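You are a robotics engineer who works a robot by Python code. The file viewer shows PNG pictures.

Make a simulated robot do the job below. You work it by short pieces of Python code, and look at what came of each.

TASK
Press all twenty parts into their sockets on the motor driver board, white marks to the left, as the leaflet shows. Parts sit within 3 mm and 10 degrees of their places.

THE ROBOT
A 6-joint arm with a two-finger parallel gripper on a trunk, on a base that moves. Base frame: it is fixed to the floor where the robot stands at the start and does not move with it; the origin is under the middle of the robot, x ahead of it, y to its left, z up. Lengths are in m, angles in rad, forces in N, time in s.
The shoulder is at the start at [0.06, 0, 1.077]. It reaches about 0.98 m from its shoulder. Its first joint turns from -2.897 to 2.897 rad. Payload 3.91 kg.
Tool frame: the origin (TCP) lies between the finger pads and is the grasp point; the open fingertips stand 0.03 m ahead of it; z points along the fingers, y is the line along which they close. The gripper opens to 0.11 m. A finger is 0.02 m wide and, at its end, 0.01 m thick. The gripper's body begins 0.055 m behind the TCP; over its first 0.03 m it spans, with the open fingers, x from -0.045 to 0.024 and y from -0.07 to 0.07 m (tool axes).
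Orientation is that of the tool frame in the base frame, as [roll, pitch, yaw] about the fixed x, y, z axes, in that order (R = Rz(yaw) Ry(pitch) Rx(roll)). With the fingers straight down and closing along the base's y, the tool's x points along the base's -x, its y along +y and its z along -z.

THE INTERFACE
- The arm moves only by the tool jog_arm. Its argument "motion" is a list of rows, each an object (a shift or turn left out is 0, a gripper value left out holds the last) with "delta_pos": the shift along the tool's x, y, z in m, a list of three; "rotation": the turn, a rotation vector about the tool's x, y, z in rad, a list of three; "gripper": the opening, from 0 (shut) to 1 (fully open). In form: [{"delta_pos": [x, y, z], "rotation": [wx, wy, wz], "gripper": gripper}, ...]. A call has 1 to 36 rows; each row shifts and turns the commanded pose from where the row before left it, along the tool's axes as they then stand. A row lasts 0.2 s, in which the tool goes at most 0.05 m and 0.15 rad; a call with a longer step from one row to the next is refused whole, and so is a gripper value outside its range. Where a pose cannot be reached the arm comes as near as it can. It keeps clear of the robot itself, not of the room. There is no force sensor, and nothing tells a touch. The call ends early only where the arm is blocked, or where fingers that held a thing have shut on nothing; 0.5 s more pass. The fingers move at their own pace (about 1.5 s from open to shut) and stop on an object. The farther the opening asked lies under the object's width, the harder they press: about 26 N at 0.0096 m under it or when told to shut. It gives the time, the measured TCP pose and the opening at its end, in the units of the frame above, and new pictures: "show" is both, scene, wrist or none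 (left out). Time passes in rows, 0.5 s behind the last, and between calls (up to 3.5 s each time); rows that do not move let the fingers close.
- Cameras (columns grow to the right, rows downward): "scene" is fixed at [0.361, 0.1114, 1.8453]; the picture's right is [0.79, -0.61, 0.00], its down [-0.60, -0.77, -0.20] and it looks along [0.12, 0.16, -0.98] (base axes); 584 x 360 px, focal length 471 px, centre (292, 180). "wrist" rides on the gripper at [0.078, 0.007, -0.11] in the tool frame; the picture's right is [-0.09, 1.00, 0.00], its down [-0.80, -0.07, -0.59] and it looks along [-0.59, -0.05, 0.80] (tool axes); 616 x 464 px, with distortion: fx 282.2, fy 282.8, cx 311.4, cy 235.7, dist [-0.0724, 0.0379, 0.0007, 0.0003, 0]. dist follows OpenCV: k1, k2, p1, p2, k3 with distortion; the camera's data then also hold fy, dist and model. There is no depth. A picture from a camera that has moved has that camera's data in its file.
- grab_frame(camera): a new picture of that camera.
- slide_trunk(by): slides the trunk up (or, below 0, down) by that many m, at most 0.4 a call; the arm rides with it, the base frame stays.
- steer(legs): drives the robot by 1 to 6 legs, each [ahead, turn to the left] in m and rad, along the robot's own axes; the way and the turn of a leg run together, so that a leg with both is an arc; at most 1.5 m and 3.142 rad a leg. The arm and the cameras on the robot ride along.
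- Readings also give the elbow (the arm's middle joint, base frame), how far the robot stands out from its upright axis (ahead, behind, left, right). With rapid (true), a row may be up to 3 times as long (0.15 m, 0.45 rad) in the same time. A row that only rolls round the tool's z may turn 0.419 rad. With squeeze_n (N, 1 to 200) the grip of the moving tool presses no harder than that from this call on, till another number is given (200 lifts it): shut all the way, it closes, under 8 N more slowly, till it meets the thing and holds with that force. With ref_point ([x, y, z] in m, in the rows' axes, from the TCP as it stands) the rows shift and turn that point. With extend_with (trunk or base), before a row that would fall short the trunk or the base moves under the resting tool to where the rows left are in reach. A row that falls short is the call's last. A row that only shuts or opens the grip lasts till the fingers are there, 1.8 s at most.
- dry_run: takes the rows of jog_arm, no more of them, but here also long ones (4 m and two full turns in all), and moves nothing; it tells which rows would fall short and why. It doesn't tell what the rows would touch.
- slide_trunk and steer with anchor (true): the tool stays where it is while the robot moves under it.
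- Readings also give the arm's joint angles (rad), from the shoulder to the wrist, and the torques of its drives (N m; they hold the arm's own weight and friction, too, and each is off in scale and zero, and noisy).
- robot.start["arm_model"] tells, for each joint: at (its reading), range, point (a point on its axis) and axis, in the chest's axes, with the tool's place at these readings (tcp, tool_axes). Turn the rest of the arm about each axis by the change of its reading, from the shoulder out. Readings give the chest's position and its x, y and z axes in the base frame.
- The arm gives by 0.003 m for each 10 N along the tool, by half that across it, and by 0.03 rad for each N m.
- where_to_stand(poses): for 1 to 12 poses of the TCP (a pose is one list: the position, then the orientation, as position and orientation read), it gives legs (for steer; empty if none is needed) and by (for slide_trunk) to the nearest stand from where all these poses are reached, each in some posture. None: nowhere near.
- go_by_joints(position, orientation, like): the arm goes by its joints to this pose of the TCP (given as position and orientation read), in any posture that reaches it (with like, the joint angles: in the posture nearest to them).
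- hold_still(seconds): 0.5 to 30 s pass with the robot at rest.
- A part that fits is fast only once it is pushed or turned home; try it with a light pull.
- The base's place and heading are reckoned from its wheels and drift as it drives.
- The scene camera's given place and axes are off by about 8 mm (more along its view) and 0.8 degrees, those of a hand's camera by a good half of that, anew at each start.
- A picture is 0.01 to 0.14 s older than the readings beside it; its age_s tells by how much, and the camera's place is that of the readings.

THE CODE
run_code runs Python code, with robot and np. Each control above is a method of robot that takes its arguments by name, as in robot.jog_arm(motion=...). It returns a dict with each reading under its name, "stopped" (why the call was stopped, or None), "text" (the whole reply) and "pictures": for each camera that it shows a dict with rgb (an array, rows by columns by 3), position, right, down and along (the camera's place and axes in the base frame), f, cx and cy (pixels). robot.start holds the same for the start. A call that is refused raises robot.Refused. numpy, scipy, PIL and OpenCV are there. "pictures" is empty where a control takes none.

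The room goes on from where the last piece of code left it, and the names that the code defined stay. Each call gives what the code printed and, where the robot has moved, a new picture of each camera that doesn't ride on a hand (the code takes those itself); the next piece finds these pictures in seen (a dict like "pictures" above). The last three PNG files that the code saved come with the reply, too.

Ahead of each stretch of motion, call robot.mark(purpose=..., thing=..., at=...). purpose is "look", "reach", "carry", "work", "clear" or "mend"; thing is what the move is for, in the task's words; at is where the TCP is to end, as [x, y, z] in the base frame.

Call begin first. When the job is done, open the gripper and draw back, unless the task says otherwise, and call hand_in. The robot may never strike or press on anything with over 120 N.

Request:
begin()

```text
The code runs in /workdir/runs/start0.
time: 0.0
position: [0.4711, -0.1567, 1.0693]
orientation: [3.141, 0.001, 3.14]
opening: 0.1098
joint angles: [0.363, 0.204, 0.0, 1.998, 0.0, 0.939, -0.363]
joint torques: [0.23, -12.66, 1.24, -12.5, 0.16, 0.13, 0.08]
elbow: [0.169, -0.0446, 1.4616]
trunk travel left (down, up): [-0.502, 0.108]
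robot x, y, heading: [0.0011, 0.0008, -0.005]
stands out: [0.526, 0.26, 0.269, 0.263]
chest position: [0.0005, 0.0012, 1.0761]
chest axes: [[1.0, 0.0, -0.0001], [0.0, 1.0, 0.0], [0.0001, 0.0, 1.0]]
at 0 s; pictures: scene
```

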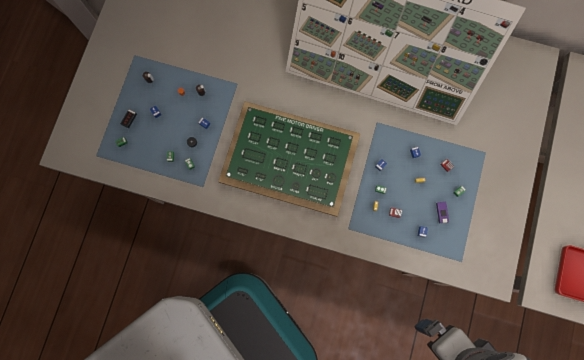

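```python
import json
from PIL import Image
for k,v in robot.start.items():
    if k!='pictures': print(k, v)
for k,v in robot.start['pictures'].items():
    print(k,{a:(b if a!='rgb' else b.shape) for a,b in v.items()})
r=robot.grab_frame(camera='wrist')
print(r['text'])
p=r['pictures']['wrist']
print({a:(b if a!='rgb' else b.shape) for a,b in p.items()})
Image.fromarray(p['rgb']).save('w0.png')
s=robot.start['pictures']['scene']
Image.fromarray(s['rgb']).resize((584*3,360*3),Image.LANCZOS).save('s0.png')
```

```text
stopped None
text time: 0.0
position: [0.4711, -0.1567, 1.0693]
orientation: [3.141, 0.001, 3.14]
opening: 0.1098
joint angles: [0.363, 0.204, 0.0, 1.998, 0.0, 0.939, -0.363]
joint torques: [0.23, -12.66, 1.24, -12.5, 0.16, 0.13, 0.08]
elbow: [0.169, -0.0446, 1.4616]
trunk travel left (down, up): [-0.502, 0.108]
robot x, y, heading: [0.0011, 0.0008, -0.005]
stands out: [0.526, 0.26, 0.269, 0.263]
chest position: [0.0005, 0.0012, 1.0761]
chest axes: [[1.0, 0.0, -0.0001], [0.0, 1.0, 0.0], [0.0001, 0.0, 1.0]]
time 0.0
position [0.4711, -0.1567, 1.0693]
orientation [3.141, 0.001, 3.14]
opening 0.1098
joint angles [0.363, 0.204, 0.0, 1.998, 0.0, 0.939, -0.363]
joint torques [0.23, -12.66, 1.24, -12.5, 0.16, 0.13, 0.08]
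elbow [0.169, -0.0446, 1.4616]
trunk travel left (down, up) [-0.502, 0.108]
robot x, y, heading [0.0011, 0.0008, -0.005]
stands out [0.526, 0.26, 0.269, 0.263]
chest position [0.0005, 0.0012, 1.0761]
chest axes [[1.0, 0.0, -0.0001], [0.0, 1.0, 0.0], [0.0001, 0.0, 1.0]]
arm_model {'at': [0.36285, 0.20438, 0.0, 1.99805, 0.0, 0.93916, -0.36303], 'range': [[-2.86234, 2.86234], [-1.46608, 2.05949], [0.0, 0.0], [0.03491, 2.56563], [-2.86234, 2.86234], [-2.00713, 2.00713], [-3.00197, 3.00197]], 'point': [[0.0599, 0.0, -0.1598], [0.0599, 0.0, 0.0002], [0.0827, -0.0087, 0.1177], [0.1704, -0.042, 0.3842], [0.2806, -0.0838, 0.3448], [0.4704, -0.1559, 0.1963], [0.4704, -0.1559, 0.1263]], 'axis': [[0.0001, 0.0, -1.0], [0.355, 0.9349, 0.0], [0.0, 0.0, 0.0], [0.355, 0.9349, 0.0], [0.7546, -0.2865, -0.5903], [0.355, 0.9349, 0.0], [0.0002, 0.0, -1.0]], 'slides': [False, False, False, False, False, False, False], 'tcp': [0.4704, -0.1559, -0.0087], 'tool_axes': [[-1.0, -0.0001, -0.0002], [-0.0001, 1.0, 0.0], [0.0002, 0.0, -1.0]]}
scene {'position': array([0.361 , 0.1114, 1.8453]), 'right': array([ 0.7888, -0.6147,  0.    ]), 'down': array([-0.6026, -0.7732, -0.1977]), 'along': array([ 0.1216,  0.156 , -0.9803]), 'f': 471.4, 'cx': 292.0, 'cy': 180.0, 'age_s': 0.081, 'rgb': (360, 584, 3)}
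wrist {'position': array([ 0.3934, -0.149 ,  1.1785]), 'right': array([ 8.740e-02,  9.961e-01, -4.000e-04]), 'down': array([ 0.801 , -0.0701,  0.5945]), 'along': array([ 0.5922, -0.0523, -0.8041]), 'f': 282.2, 'cx': 311.4, 'cy': 235.7, 'fy': 282.8, 'dist': array([-0.0724,  0.0379,  0.0007,  0.0003,  0.    ]), 'model': 'radial', 'age_s': 0.031, 'rgb': (464, 616, 3)}
taken
{'position': array([ 0.3934, -0.149 ,  1.1785]), 'right': array([ 8.740e-02,  9.961e-01, -4.000e-04]), 'down': array([ 0.801 , -0.0701,  0.5945]), 'along': array([ 0.5922, -0.0523, -0.8041]), 'f': 282.2, 'cx': 311.4, 'cy': 235.7, 'fy': 282.8, 'dist': array([-0.0724,  0.0379,  0.0007,  0.0003,  0.    ]), 'model': 'radial', 'age_s': 0.031, 'rgb': (464, 616, 3)}
at 0 s; pictures: w0.png, s0.png
```

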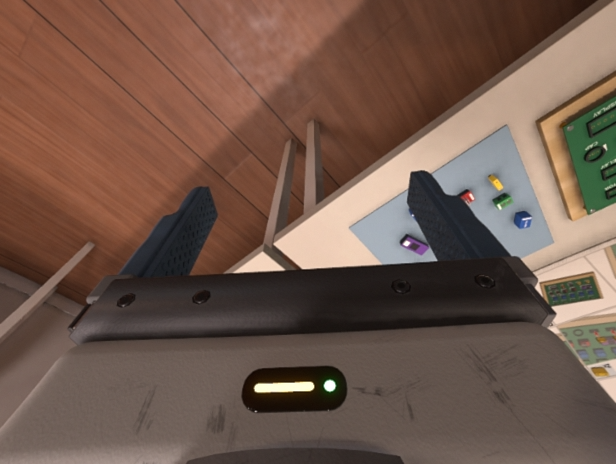

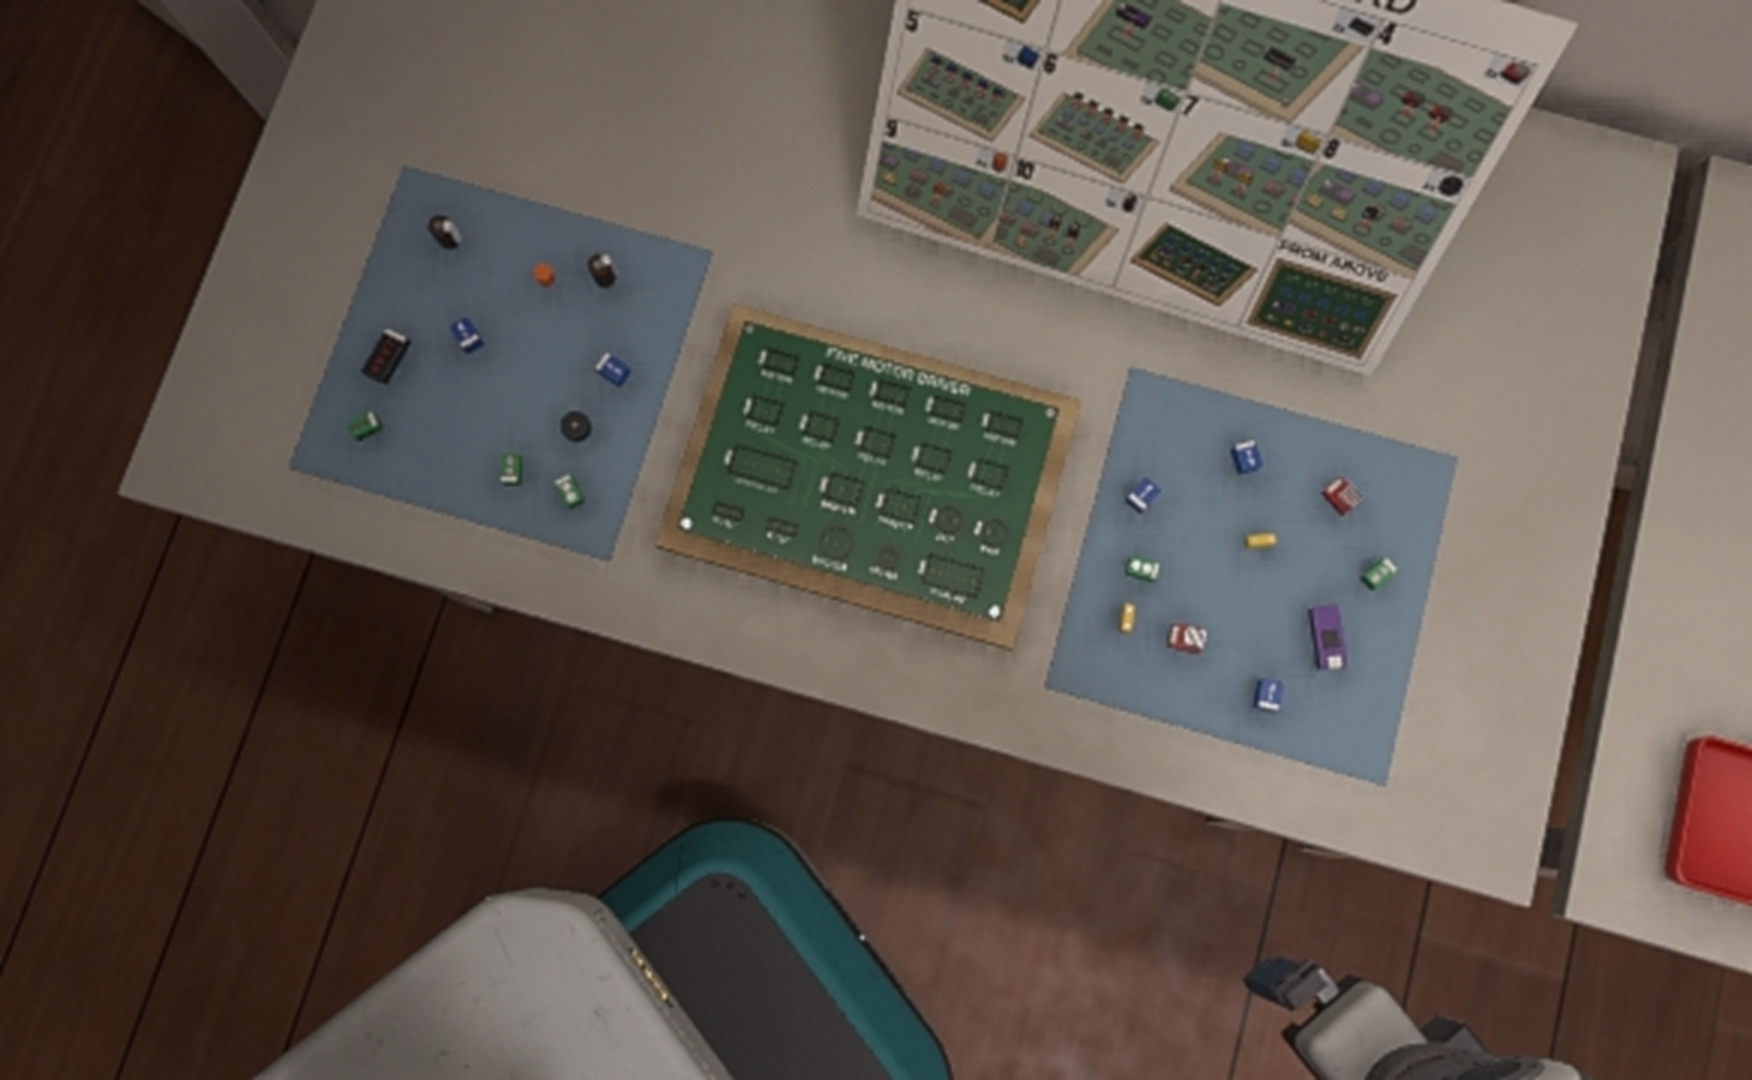

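```python
import cv2
from scipy.spatial.transform import Rotation as Rot
np.set_printoptions(precision=4,suppress=True,linewidth=150)
S0=robot.start['pictures']['scene']; W0=p
def camR(c): return np.stack([c['right'],c['down'],c['along']],1)
def camK(c): return np.array([[c['f'],0,c['cx']],[0,c.get('fy',c['f']),c['cy']],[0,0,1.]])
def ray(c,uv):
    uv=np.array(uv,float).reshape(-1,1,2)
    n=cv2.undistortPoints(uv,camK(c),np.array(c.get('dist',np.zeros(5)),float)).reshape(-1,2)
    d=np.c_[n,np.ones(len(n))]@camR(c).T
    return d/np.linalg.norm(d,axis=1,keepdims=True)
def hit(c,uv,z):
    d=ray(c,uv); o=np.array(c['position']); return o+d*((z-o[2])/d[:,2])[:,None]
def proj(c,P):
    P=np.array(P,float).reshape(-1,3); q=(P-np.array(c['position']))@camR(c)
    x=q[:,0]/q[:,2]; y=q[:,1]/q[:,2]
    k1,k2,p1,p2,k3=c.get('dist',np.zeros(5)); r2=x*x+y*y; g=1+k1*r2+k2*r2*r2
    xd=x*g+2*p1*x*y+p2*(r2+2*x*x); yd=y*g+p1*(r2+2*y*y)+2*p2*x*y
    return np.c_[c['f']*xd+c['cx'],c.get('fy',c['f'])*yd+c['cy']]
def tri(obs):
    A=np.zeros((3,3));b=np.zeros(3);L=[]
    for c,uv in obs:
        d=ray(c,uv)[0];o=np.array(c['position']);M=np.eye(3)-np.outer(d,d);A+=M;b+=M@o;L.append((M,o))
    X=np.linalg.solve(A,b); return X,[float(np.linalg.norm(M@(X-o))) for M,o in L]
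def crop(img,x0,y0,x1,y1,s,name,grid=20):
    im=cv2.resize(np.ascontiguousarray(img[y0:y1,x0:x1]),None,fx=s,fy=s,interpolation=cv2.INTER_CUBIC)
    if grid:
        for x in range((x0//grid+1)*grid,x1,grid):
            X=int((x-x0+.5)*s); cv2.line(im,(X,0),(X,8),(255,255,0),1); cv2.putText(im,str(x),(X-12,20),0,.4,(255,255,0),1)
        for y in range((y0//grid+1)*grid,y1,grid):
            Y=int((y-y0+.5)*s); cv2.line(im,(0,Y),(8,Y),(255,255,0),1); cv2.putText(im,str(y),(10,Y+4),0,.4,(255,255,0),1)
    Image.fromarray(im).save(name)
crop(W0['rgb'],330,60,616,400,4,'a.png')
crop(S0['rgb'],200,90,380,230,8,'b.png')
crop(S0['rgb'],275,0,535,135,7,'c.png')
for a,b in [((349,229),(507,125)),((462,262),(349,226)),((377,123),(553,243)),((338,216),(536,122)),((359,134),(573,220)),((511,302),(273,243))]:
    print(tri([(S0,a),(W0,b)]))
```

```text
(array([0.5225, 0.1135, 0.7797]), [0.0029138104920039755, 0.0029138104920041156])
(array([ 0.6853, -0.105 ,  0.7583]), [0.0023519954898415423, 0.002351995489841366])
(array([0.736 , 0.2643, 0.7849]), [0.0018286269027021572, 0.0018286269027019573])
(array([0.521 , 0.1515, 0.7815]), [0.003028565367077734, 0.003028565367077978])
(array([0.6823, 0.269 , 0.7922]), [0.0008439533016198948, 0.0008439533016198253])
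(array([ 0.7144, -0.2446,  0.7534]), [0.006730886086874989, 0.006730886086874939])
at 0 s; pictures: a.png, b.png, c.png
```

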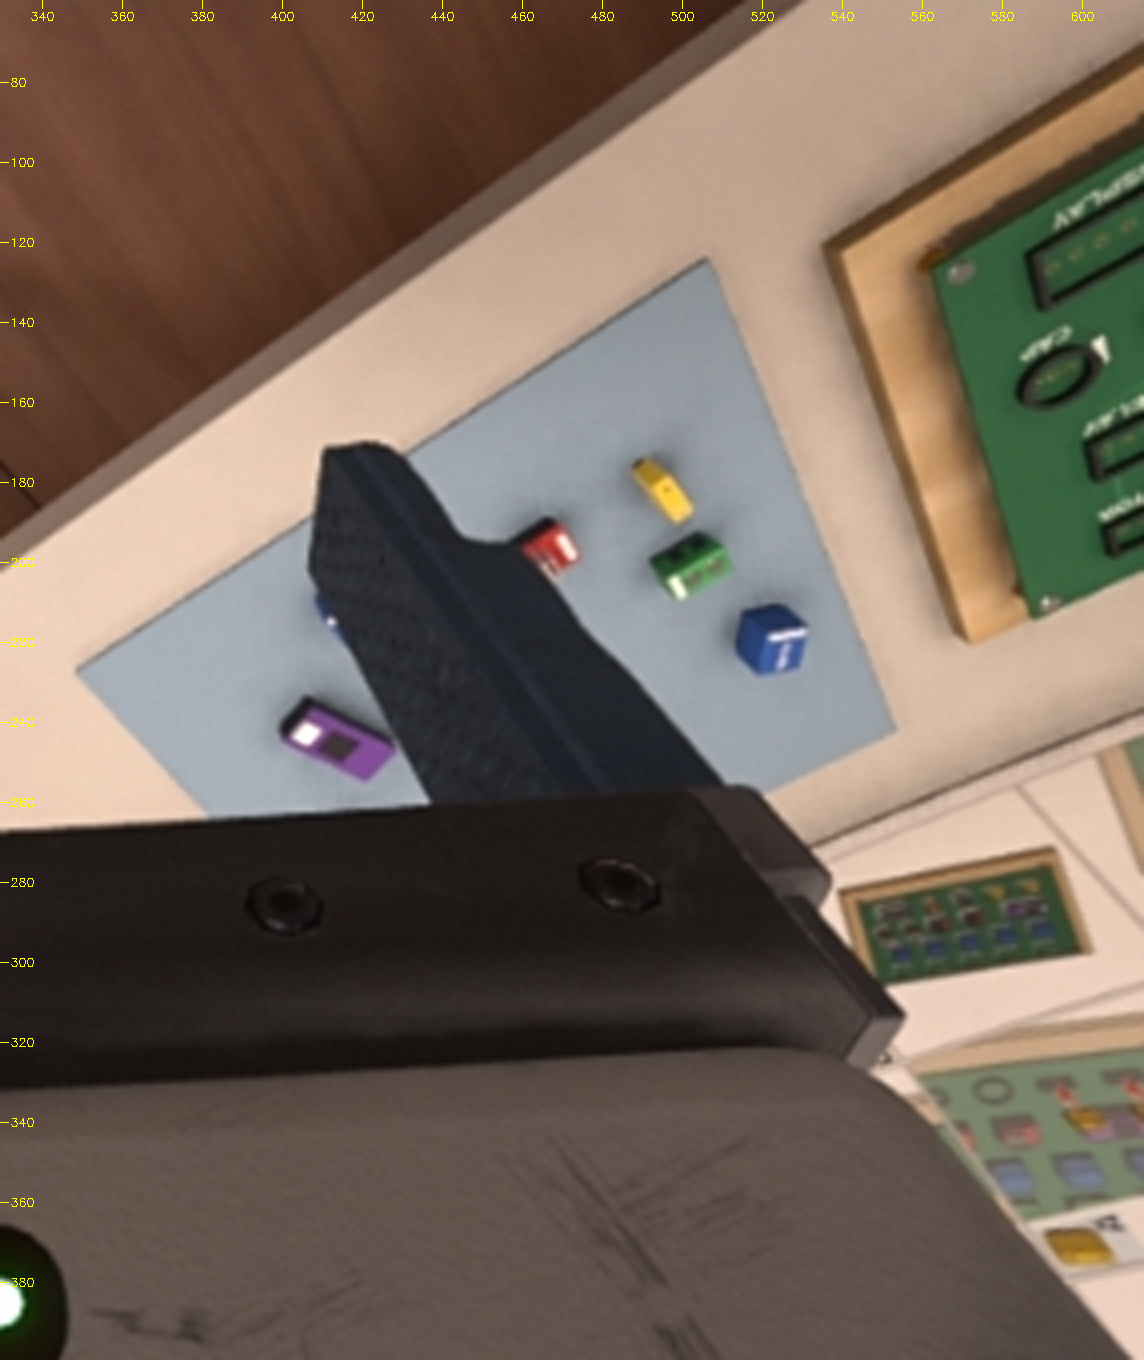

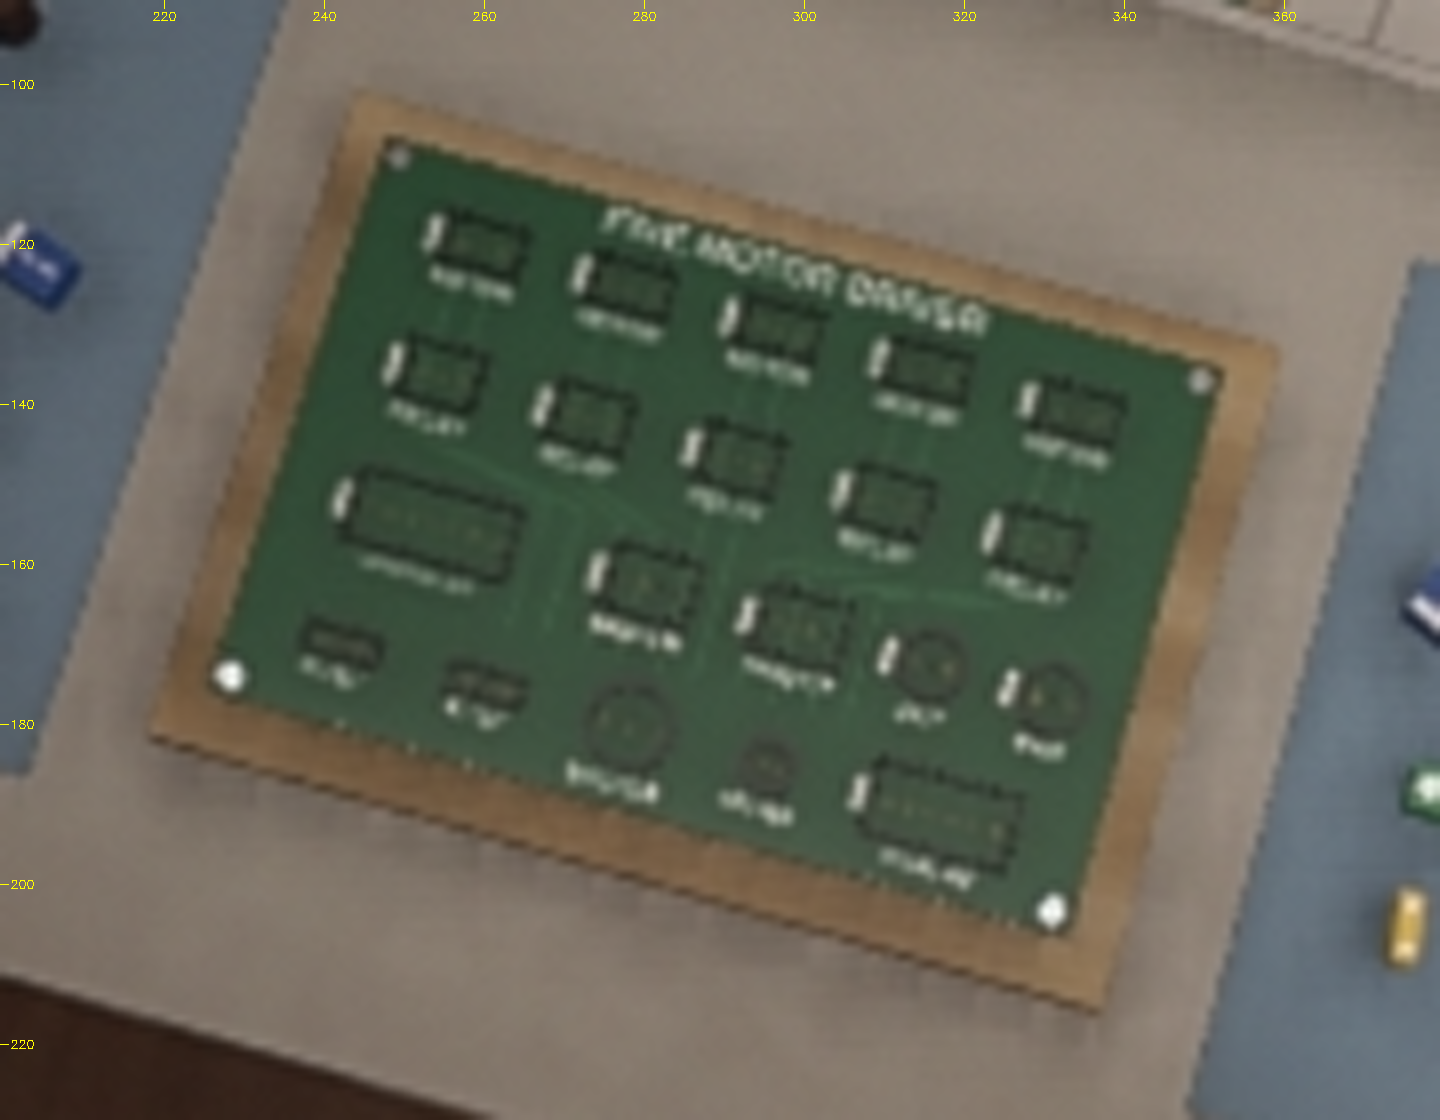

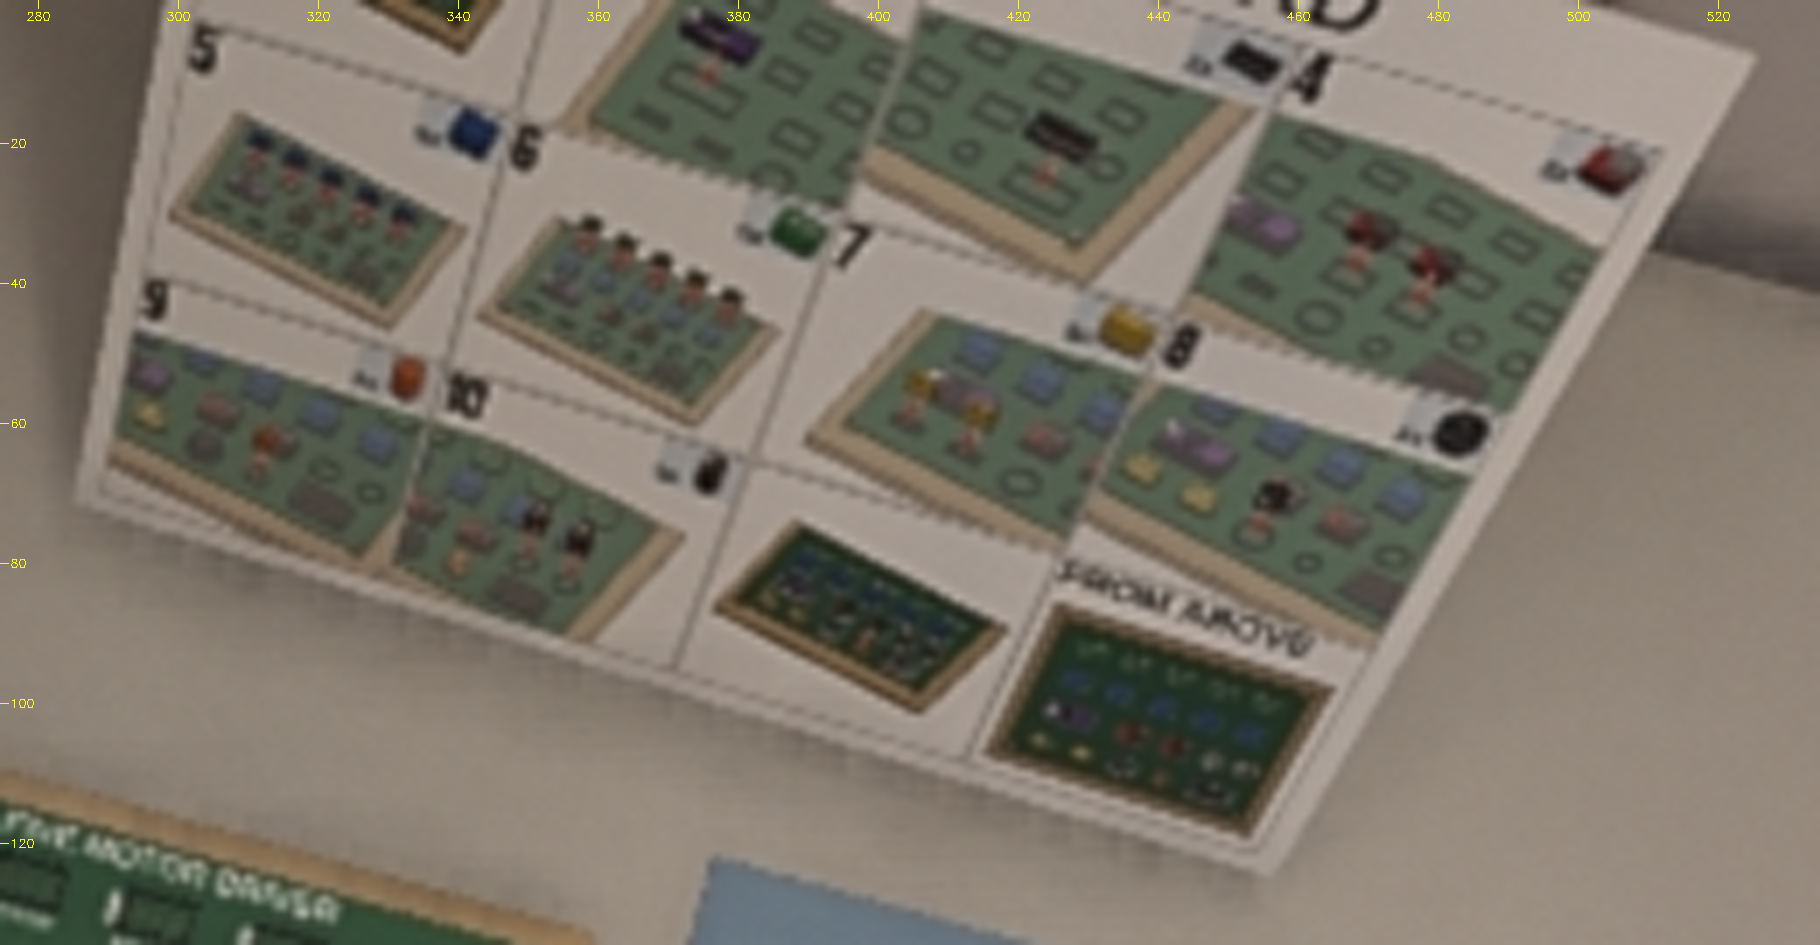

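```python
crop(S0['rgb'],90,50,245,195,9,'a.png')
crop(S0['rgb'],340,115,495,270,9,'b.png')
px={'cap1':(148,77),'led':(181,91),'cap2':(200.5,90),'disp':(128,118.5),'rel_L1':(155,111.5),'rel_L2':(204,123),'term_L1':(121.5,141.5),'buz':(191.5,142),'term_L2':(170,156),'term_L3':(189.5,163.5),
'rel_R1':(415,152),'rel_R2':(381,164.5),'drv1':(447,165),'fuse1':(420,180),'term_R1':(380.5,189),'term_R2':(459.5,190.5),'fuse2':(375.5,205.5),'drv2':(395.5,212),'ctrl':(442,212),'rel_R3':(422.5,231)}
P0={k:hit(S0,v,0.785)[0] for k,v in px.items()}
for k,v in P0.items(): print(k,v,round(np.hypot(v[0]-.06,v[1]),3))
for n,v in dict(bl=(228.3,174),br=(331,203.3),tr=(349.4,137.2),tl=(249.4,109)).items(): print(n,hit(S0,v,0.795)[0])
print('table',hit(S0,[(40,164),(511,302),(559,49)],0.77))
print('leaflet',hit(S0,[(286,71),(456,124)],0.77))
poses=[[*v[:2],0.805,np.pi,0,np.pi] for v in P0.values()]
far=sorted(poses,key=lambda v:-np.hypot(v[0]-.06,v[1]))[:6]
print(robot.where_to_stand(poses=far+[[f[0],f[1],0.88,*f[3:]] for f in far])['text'])
```

```text
cap1 [0.3749 0.6915 0.785 ] 0.76
led [0.4168 0.6137 0.785 ] 0.71
cap2 [0.455  0.5872 0.785 ] 0.708
disp [0.2786 0.6343 0.785 ] 0.671
rel_L1 [0.3386 0.6095 0.785 ] 0.67
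rel_L2 [0.4133 0.5152 0.785 ] 0.625
term_L1 [0.2351 0.5969 0.785 ] 0.622
buz [0.3632 0.4955 0.785 ] 0.581
term_L2 [0.3043 0.4988 0.785 ] 0.555
term_L3 [0.3296 0.4564 0.785 ] 0.53
rel_R1 [0.7586 0.1569 0.785 ] 0.716
rel_R2 [0.6771 0.1826 0.785 ] 0.644
drv1 [0.7966 0.088  0.785 ] 0.742
fuse1 [0.7242 0.0996 0.785 ] 0.672
term_R1 [0.6392 0.1392 0.785 ] 0.596
term_R2 [0.7793 0.0256 0.785 ] 0.72
fuse2 [0.6057 0.1171 0.785 ] 0.558
drv2 [0.6319 0.0778 0.785 ] 0.577
ctrl [0.7149 0.0131 0.785 ] 0.655
rel_R3 [0.6519 0.0079 0.785 ] 0.592
bl [0.3854 0.3788 0.795 ]
br [0.5276 0.1824 0.795 ]
tr [0.6583 0.2766 0.795 ]
tl [0.5169 0.4738 0.795 ]
table [[ 0.0522  0.6756  0.77  ]
 [ 0.7072 -0.2323  0.77  ]
 [ 1.2161  0.1378  0.77  ]]
leaflet [[0.6497 0.5056 0.77  ]
 [0.8865 0.1496 0.77  ]]
legs: [[0.0, 0.785], [0.2121, 0.0], [0.0, -0.785]]
by: 0.0
at 0 s; pictures: scene, a.png, b.png
```

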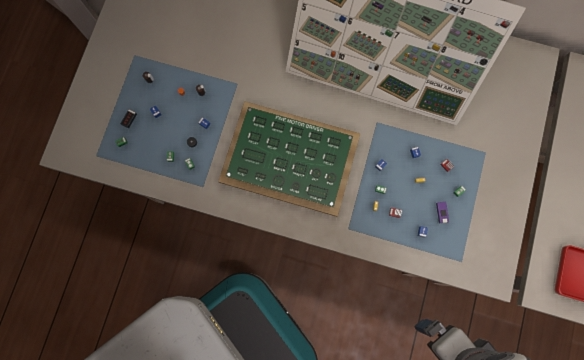

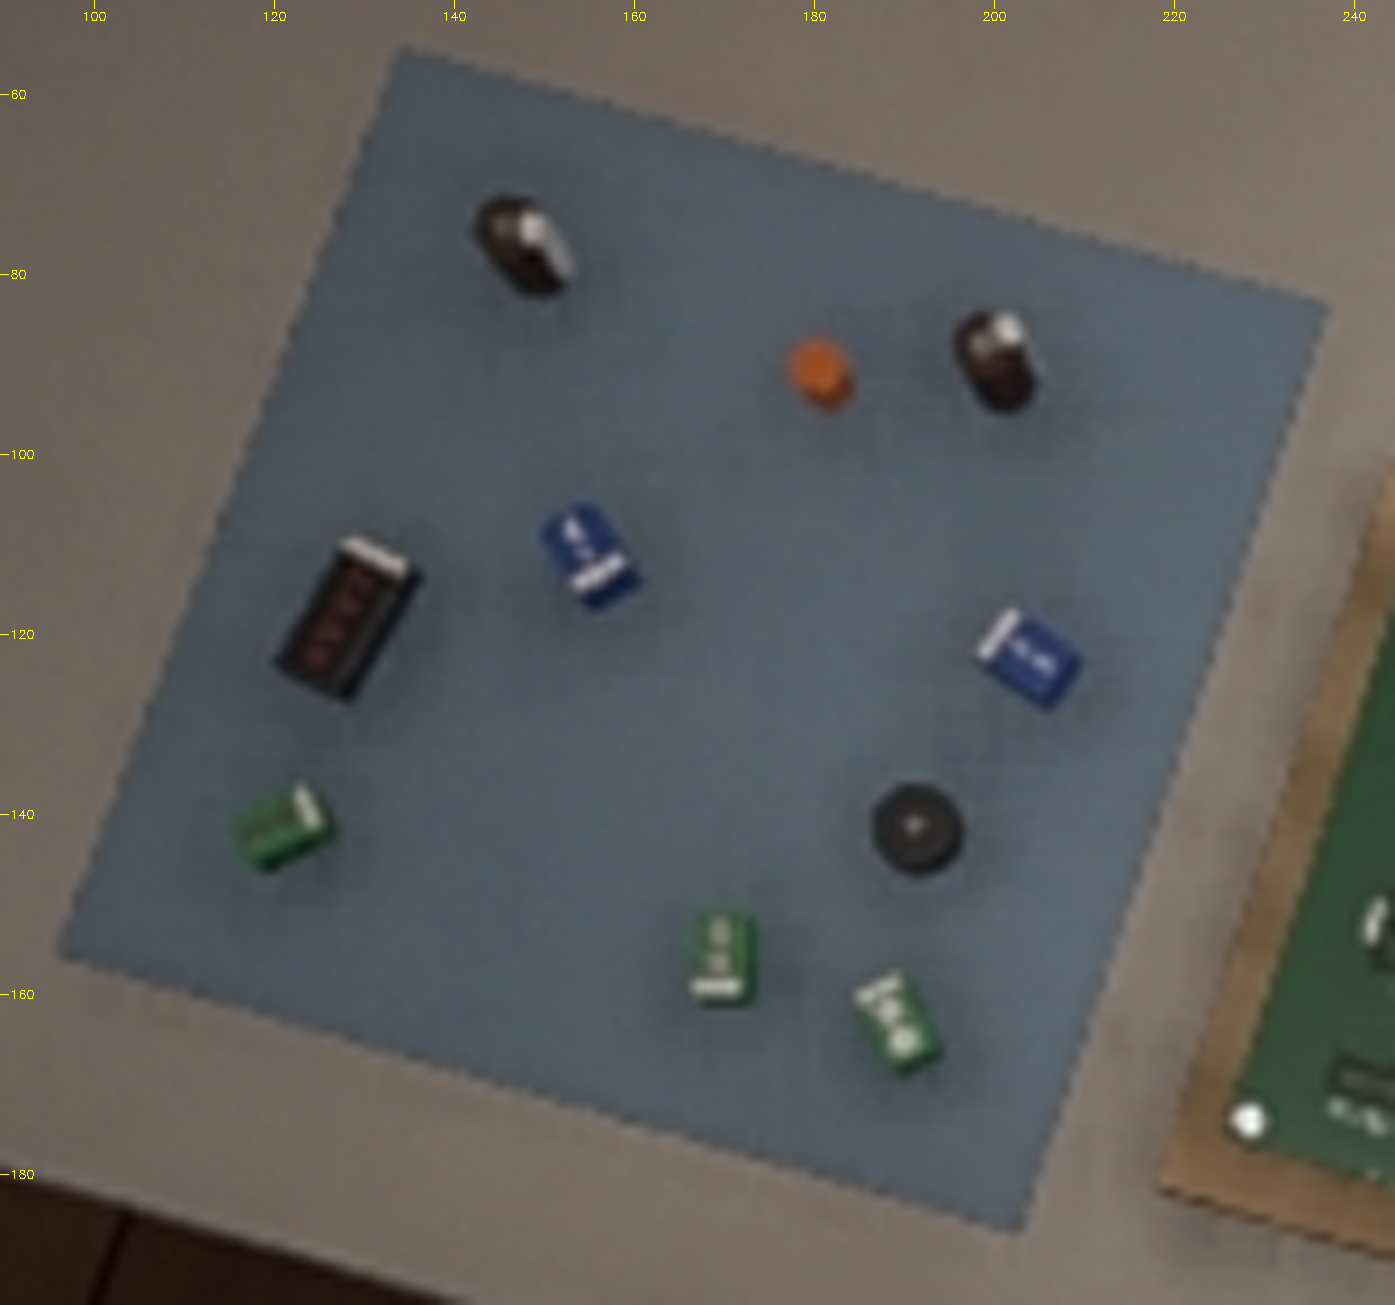

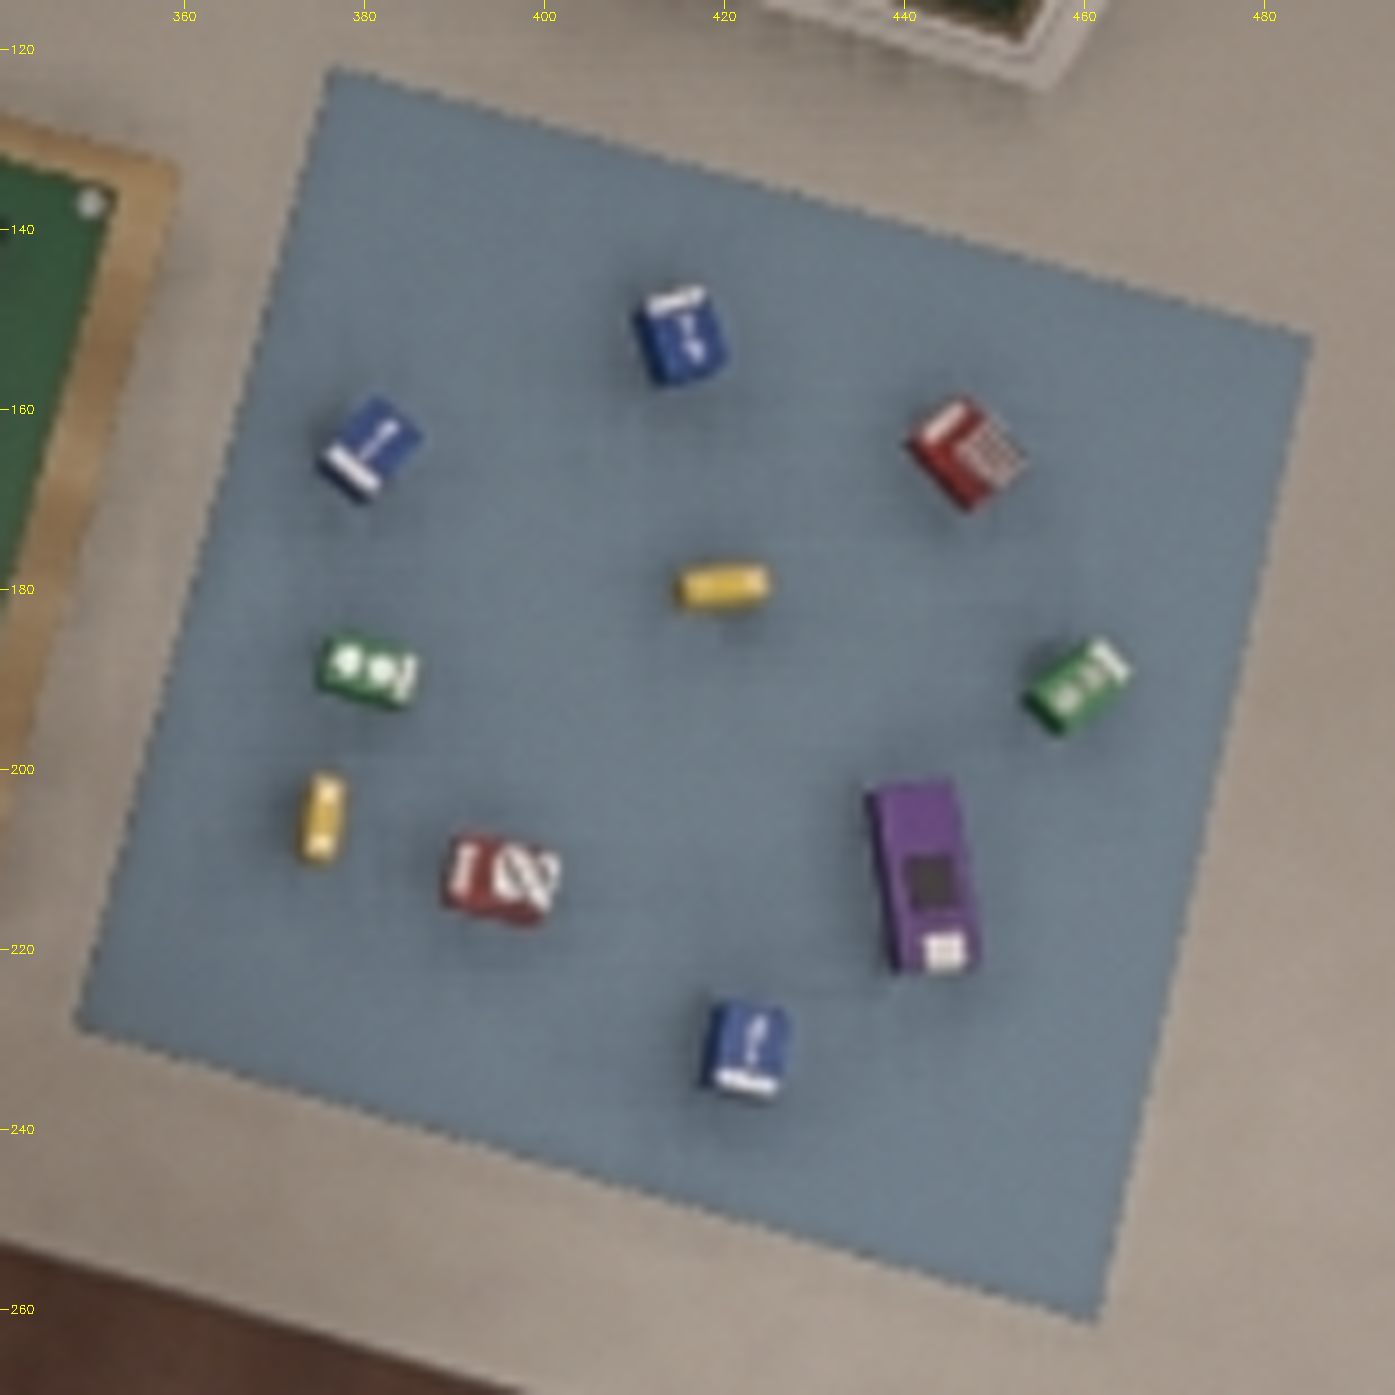

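```python
LOG=[]; VIEWS=[]
def keep(r,tag):
    LOG.append((tag,{k:v for k,v in r.items() if k!='pictures'}))
    if 'wrist' in r.get('pictures',{}): VIEWS.append(dict(tag=tag,cam=r['pictures']['wrist'],rd=LOG[-1][1]))
VIEWS.append(dict(tag='start',cam=W0,rd={k:v for k,v in robot.start.items() if k!='pictures'}))
robot.mark(purpose='reach',thing='controller (purple part)',at=[0.571,0.165,1.069])
r=robot.steer(legs=[[0.10,0.60]]); print(r['text'])
r['pictures']['wrist']=robot.grab_frame(camera='wrist')['pictures']['wrist']; keep(r,'after drive')
c=VIEWS[-1]['cam']; print({a:b for a,b in c.items() if a!='rgb'})
crop(c['rgb'],0,0,616,464,3,'a.png',50)
```

```text
time: 2.4
position: [0.5837, 0.1499, 1.0671]
orientation: [-3.142, -0.001, -2.551]
opening: 0.1098
joint angles: [0.365, 0.206, 0.0, 1.997, 0.0, 0.941, -0.365]
joint torques: [0.22, -12.84, 1.37, -12.37, 0.22, 0.09, 0.06]
elbow: [0.2741, 0.0779, 1.4639]
trunk travel left (down, up): [-0.502, 0.108]
robot x, y, heading: [0.1057, 0.0154, 0.591]
stands out: [0.526, 0.26, 0.269, 0.263]
chest position: [0.1069, 0.0163, 1.0764]
chest axes: [[0.8303, 0.5573, 0.0002], [-0.5573, 0.8303, -0.0001], [-0.0002, 0.0, 1.0]]
{'position': array([0.5149, 0.1117, 1.1778]), 'right': array([-0.4836,  0.8753,  0.0022]), 'down': array([0.7043, 0.3877, 0.5946]), 'along': array([ 0.5197,  0.2891, -0.8039]), 'f': 282.2, 'cx': 311.4, 'cy': 235.7, 'fy': 282.8, 'dist': array([-0.0724,  0.0379,  0.0007,  0.0003,  0.    ]), 'model': 'radial', 'age_s': 0.043}
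at 2 s; pictures: scene, a.png
```

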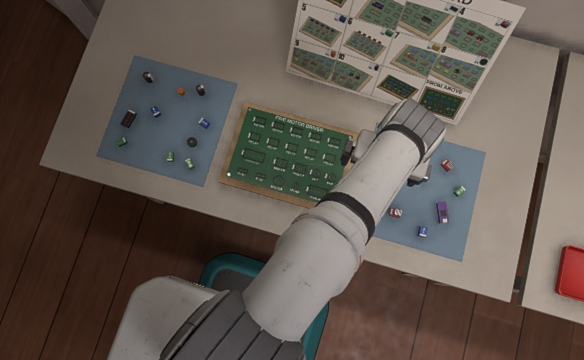

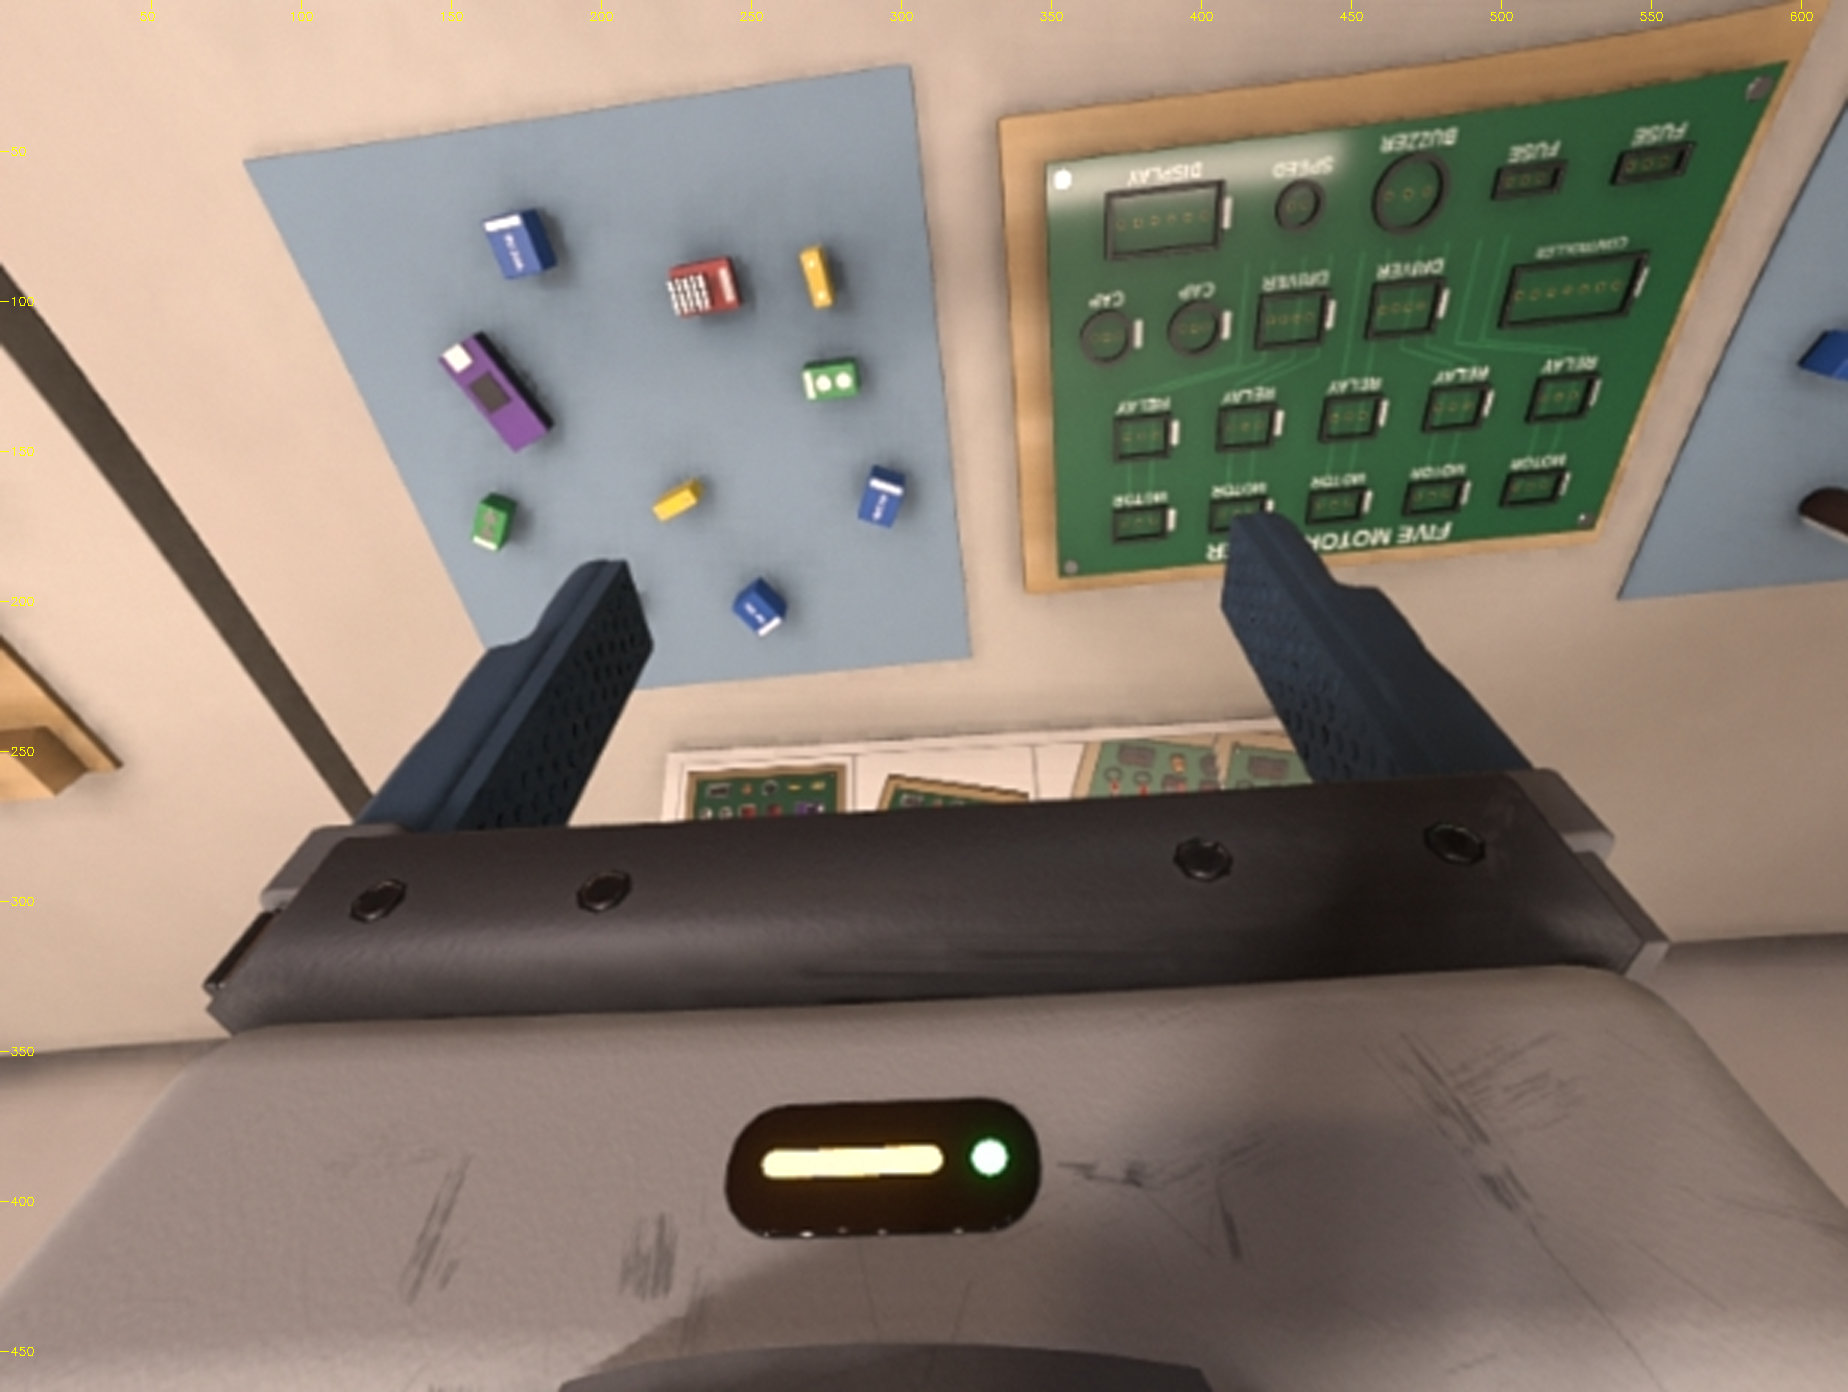

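```python
def poseT(rd):
    T=np.eye(4); T[:3,:3]=Rot.from_euler('xyz',rd['orientation']).as_matrix(); T[:3,3]=rd['position']; return T
def camT(c):
    T=np.eye(4); U,_,Vt=np.linalg.svd(camR(c)); T[:3,:3]=U@Vt; T[:3,3]=c['position']; return T
def mkcam(T,base=None):
    b=dict(base if base is not None else W0); b.update(position=T[:3,3].copy(),right=T[:3,0].copy(),down=T[:3,1].copy(),along=T[:3,2].copy()); return b
for v in VIEWS: print(np.linalg.inv(poseT(v['rd']))@camT(v['cam']))
X0=np.eye(4); X0[:3,:3]=Rot.from_matrix([(np.linalg.inv(poseT(v['rd']))@camT(v['cam']))[:3,:3] for v in VIEWS]).mean().as_matrix(); X0[:3,3]=[.078,.007,-.11]
ct=mkcam(X0)
print(proj(ct,[[.01,-.055,.03],[-.01,-.055,.03],[.01,.055,.03],[-.01,.055,.03],[0,0,.03],[0,0,0]]))
c=VIEWS[-1]['cam']
a=np.hstack([c['rgb'][160:300,100:240],c['rgb'][150:290,390:530]])
a=(255*(a/255.)**0.6).astype(np.uint8)
crop(a,0,0,280,140,7,'a.png',10)
TH=np.radians(-54.3); OB=np.array([.522,.328,0]); RB=Rot.from_euler('z',TH).as_matrix()
def b2w(p): return np.array(p,float)@RB.T+OB
def w2b(p): return (np.array(p,float)-OB)@RB
def rect(c,z,x0,x1,y0,y1,res=.00025,f=b2w):
    xs=np.arange(x0,x1,res); ys=np.arange(y1,y0,-res); Xg,Yg=np.meshgrid(xs,ys)
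    uv=proj(c,f(np.c_[Xg.ravel(),Yg.ravel(),np.full(Xg.size,z)])).astype(np.float32).reshape(*Xg.shape,2)
    return cv2.remap(c['rgb'],uv[...,0],uv[...,1],cv2.INTER_CUBIC)
def ticks(im,x0,y1,res,step=.02):
    im=im.copy(); h,w=im.shape[:2]
    for k in range(int(np.ceil(x0/step)),int((x0+w*res)/step)+1):
        X=int(round((k*step-x0)/res)); cv2.line(im,(X,0),(X,8),(255,255,0),1); cv2.putText(im,'%d'%round(k*step*1e3),(X-12,20),0,.4,(255,255,0),1)
    for k in range(int(np.ceil((y1-h*res)/step)),int(y1/step)+1):
        Y=int(round((y1-k*step)/res)); cv2.line(im,(0,Y),(8,Y),(255,255,0),1); cv2.putText(im,'%d'%round(k*step*1e3),(10,Y+4),0,.4,(255,255,0),1)
    return im
Image.fromarray(ticks(rect(c,.795,-.15,.15,-.11,.11,.0002),-.15,.11,.0002)).save('b.png')
for a_,b_ in [((302.7,21.3),(506,123.7)),((81,53),(348.5,226.5)),((323.7,218.7),(553.5,241.7)),((353.7,59.7),(569.5,127.5)),((356.5,188.7),(592,210.3))]:
    print(tri([(c,a_),(W0,b_)]))
for a_,b_ in [((302.7,21.3),(348,228.5)),((81,53),(461.7,261.7)),((323.7,218.7),(376,122)),((353.7,59.7),(331,203.3)),((356.5,188.7),(349.4,137.2)),((586,29),(228.3,174)),((528.3,173),(249.4,109))]:
    print(tri([(c,a_),(S0,b_)]))
```

```text
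[[-0.0858 -0.8017 -0.5915  0.0776]
 [ 0.9963 -0.0684 -0.0518  0.0076]
 [ 0.0011 -0.5937  0.8047 -0.1093]
 [ 0.      0.      0.      1.    ]]
[[-0.0857 -0.8003 -0.5934  0.0785]
 [ 0.9963 -0.07   -0.0496  0.0066]
 [-0.0018 -0.5955  0.8034 -0.1106]
 [ 0.      0.      0.      1.    ]]
[[211.1971 191.8083]
 [220.842  221.5619]
 [410.8286 176.0725]
 [406.8023 207.9376]
 [310.8035 199.7034]
 [310.7188 230.5786]]
(array([0.5106, 0.0988, 0.8002]), [0.0006557315350492665, 0.0006557315350492957])
(array([ 0.6586, -0.1116,  0.7999]), [0.00029122250153374433, 0.00029122250153373164])
(array([0.7215, 0.2485, 0.7992]), [0.0008318819072279394, 0.0008318819072277394])
(array([0.5143, 0.1639, 0.8244]), [0.0007280464779052558, 0.0007280464779052745])
(array([0.6427, 0.2543, 0.8242]), [0.0007119110670167335, 0.0007119110670165559])
(array([0.5097, 0.1083, 0.8842]), [0.006567587385550061, 0.006567587385550018])
(array([ 0.6513, -0.0872,  0.8401]), [0.007893415263669488, 0.007893415263669573])
(array([0.7546, 0.2745, 0.7327]), [0.002717130741667637, 0.0027171307416674214])
(array([0.5177, 0.1717, 0.8305]), [0.009240648843023173, 0.009240648843023285])
(array([0.6694, 0.2837, 0.7515]), [0.0011938667369574521, 0.0011938667369572396])
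(array([0.3795, 0.3672, 0.8199]), [0.007338376279408466, 0.0073383762794082446])
(array([0.5098, 0.4678, 0.8071]), [0.005437926507156468, 0.005437926507156576])
at 2 s; pictures: a.png, b.png
```

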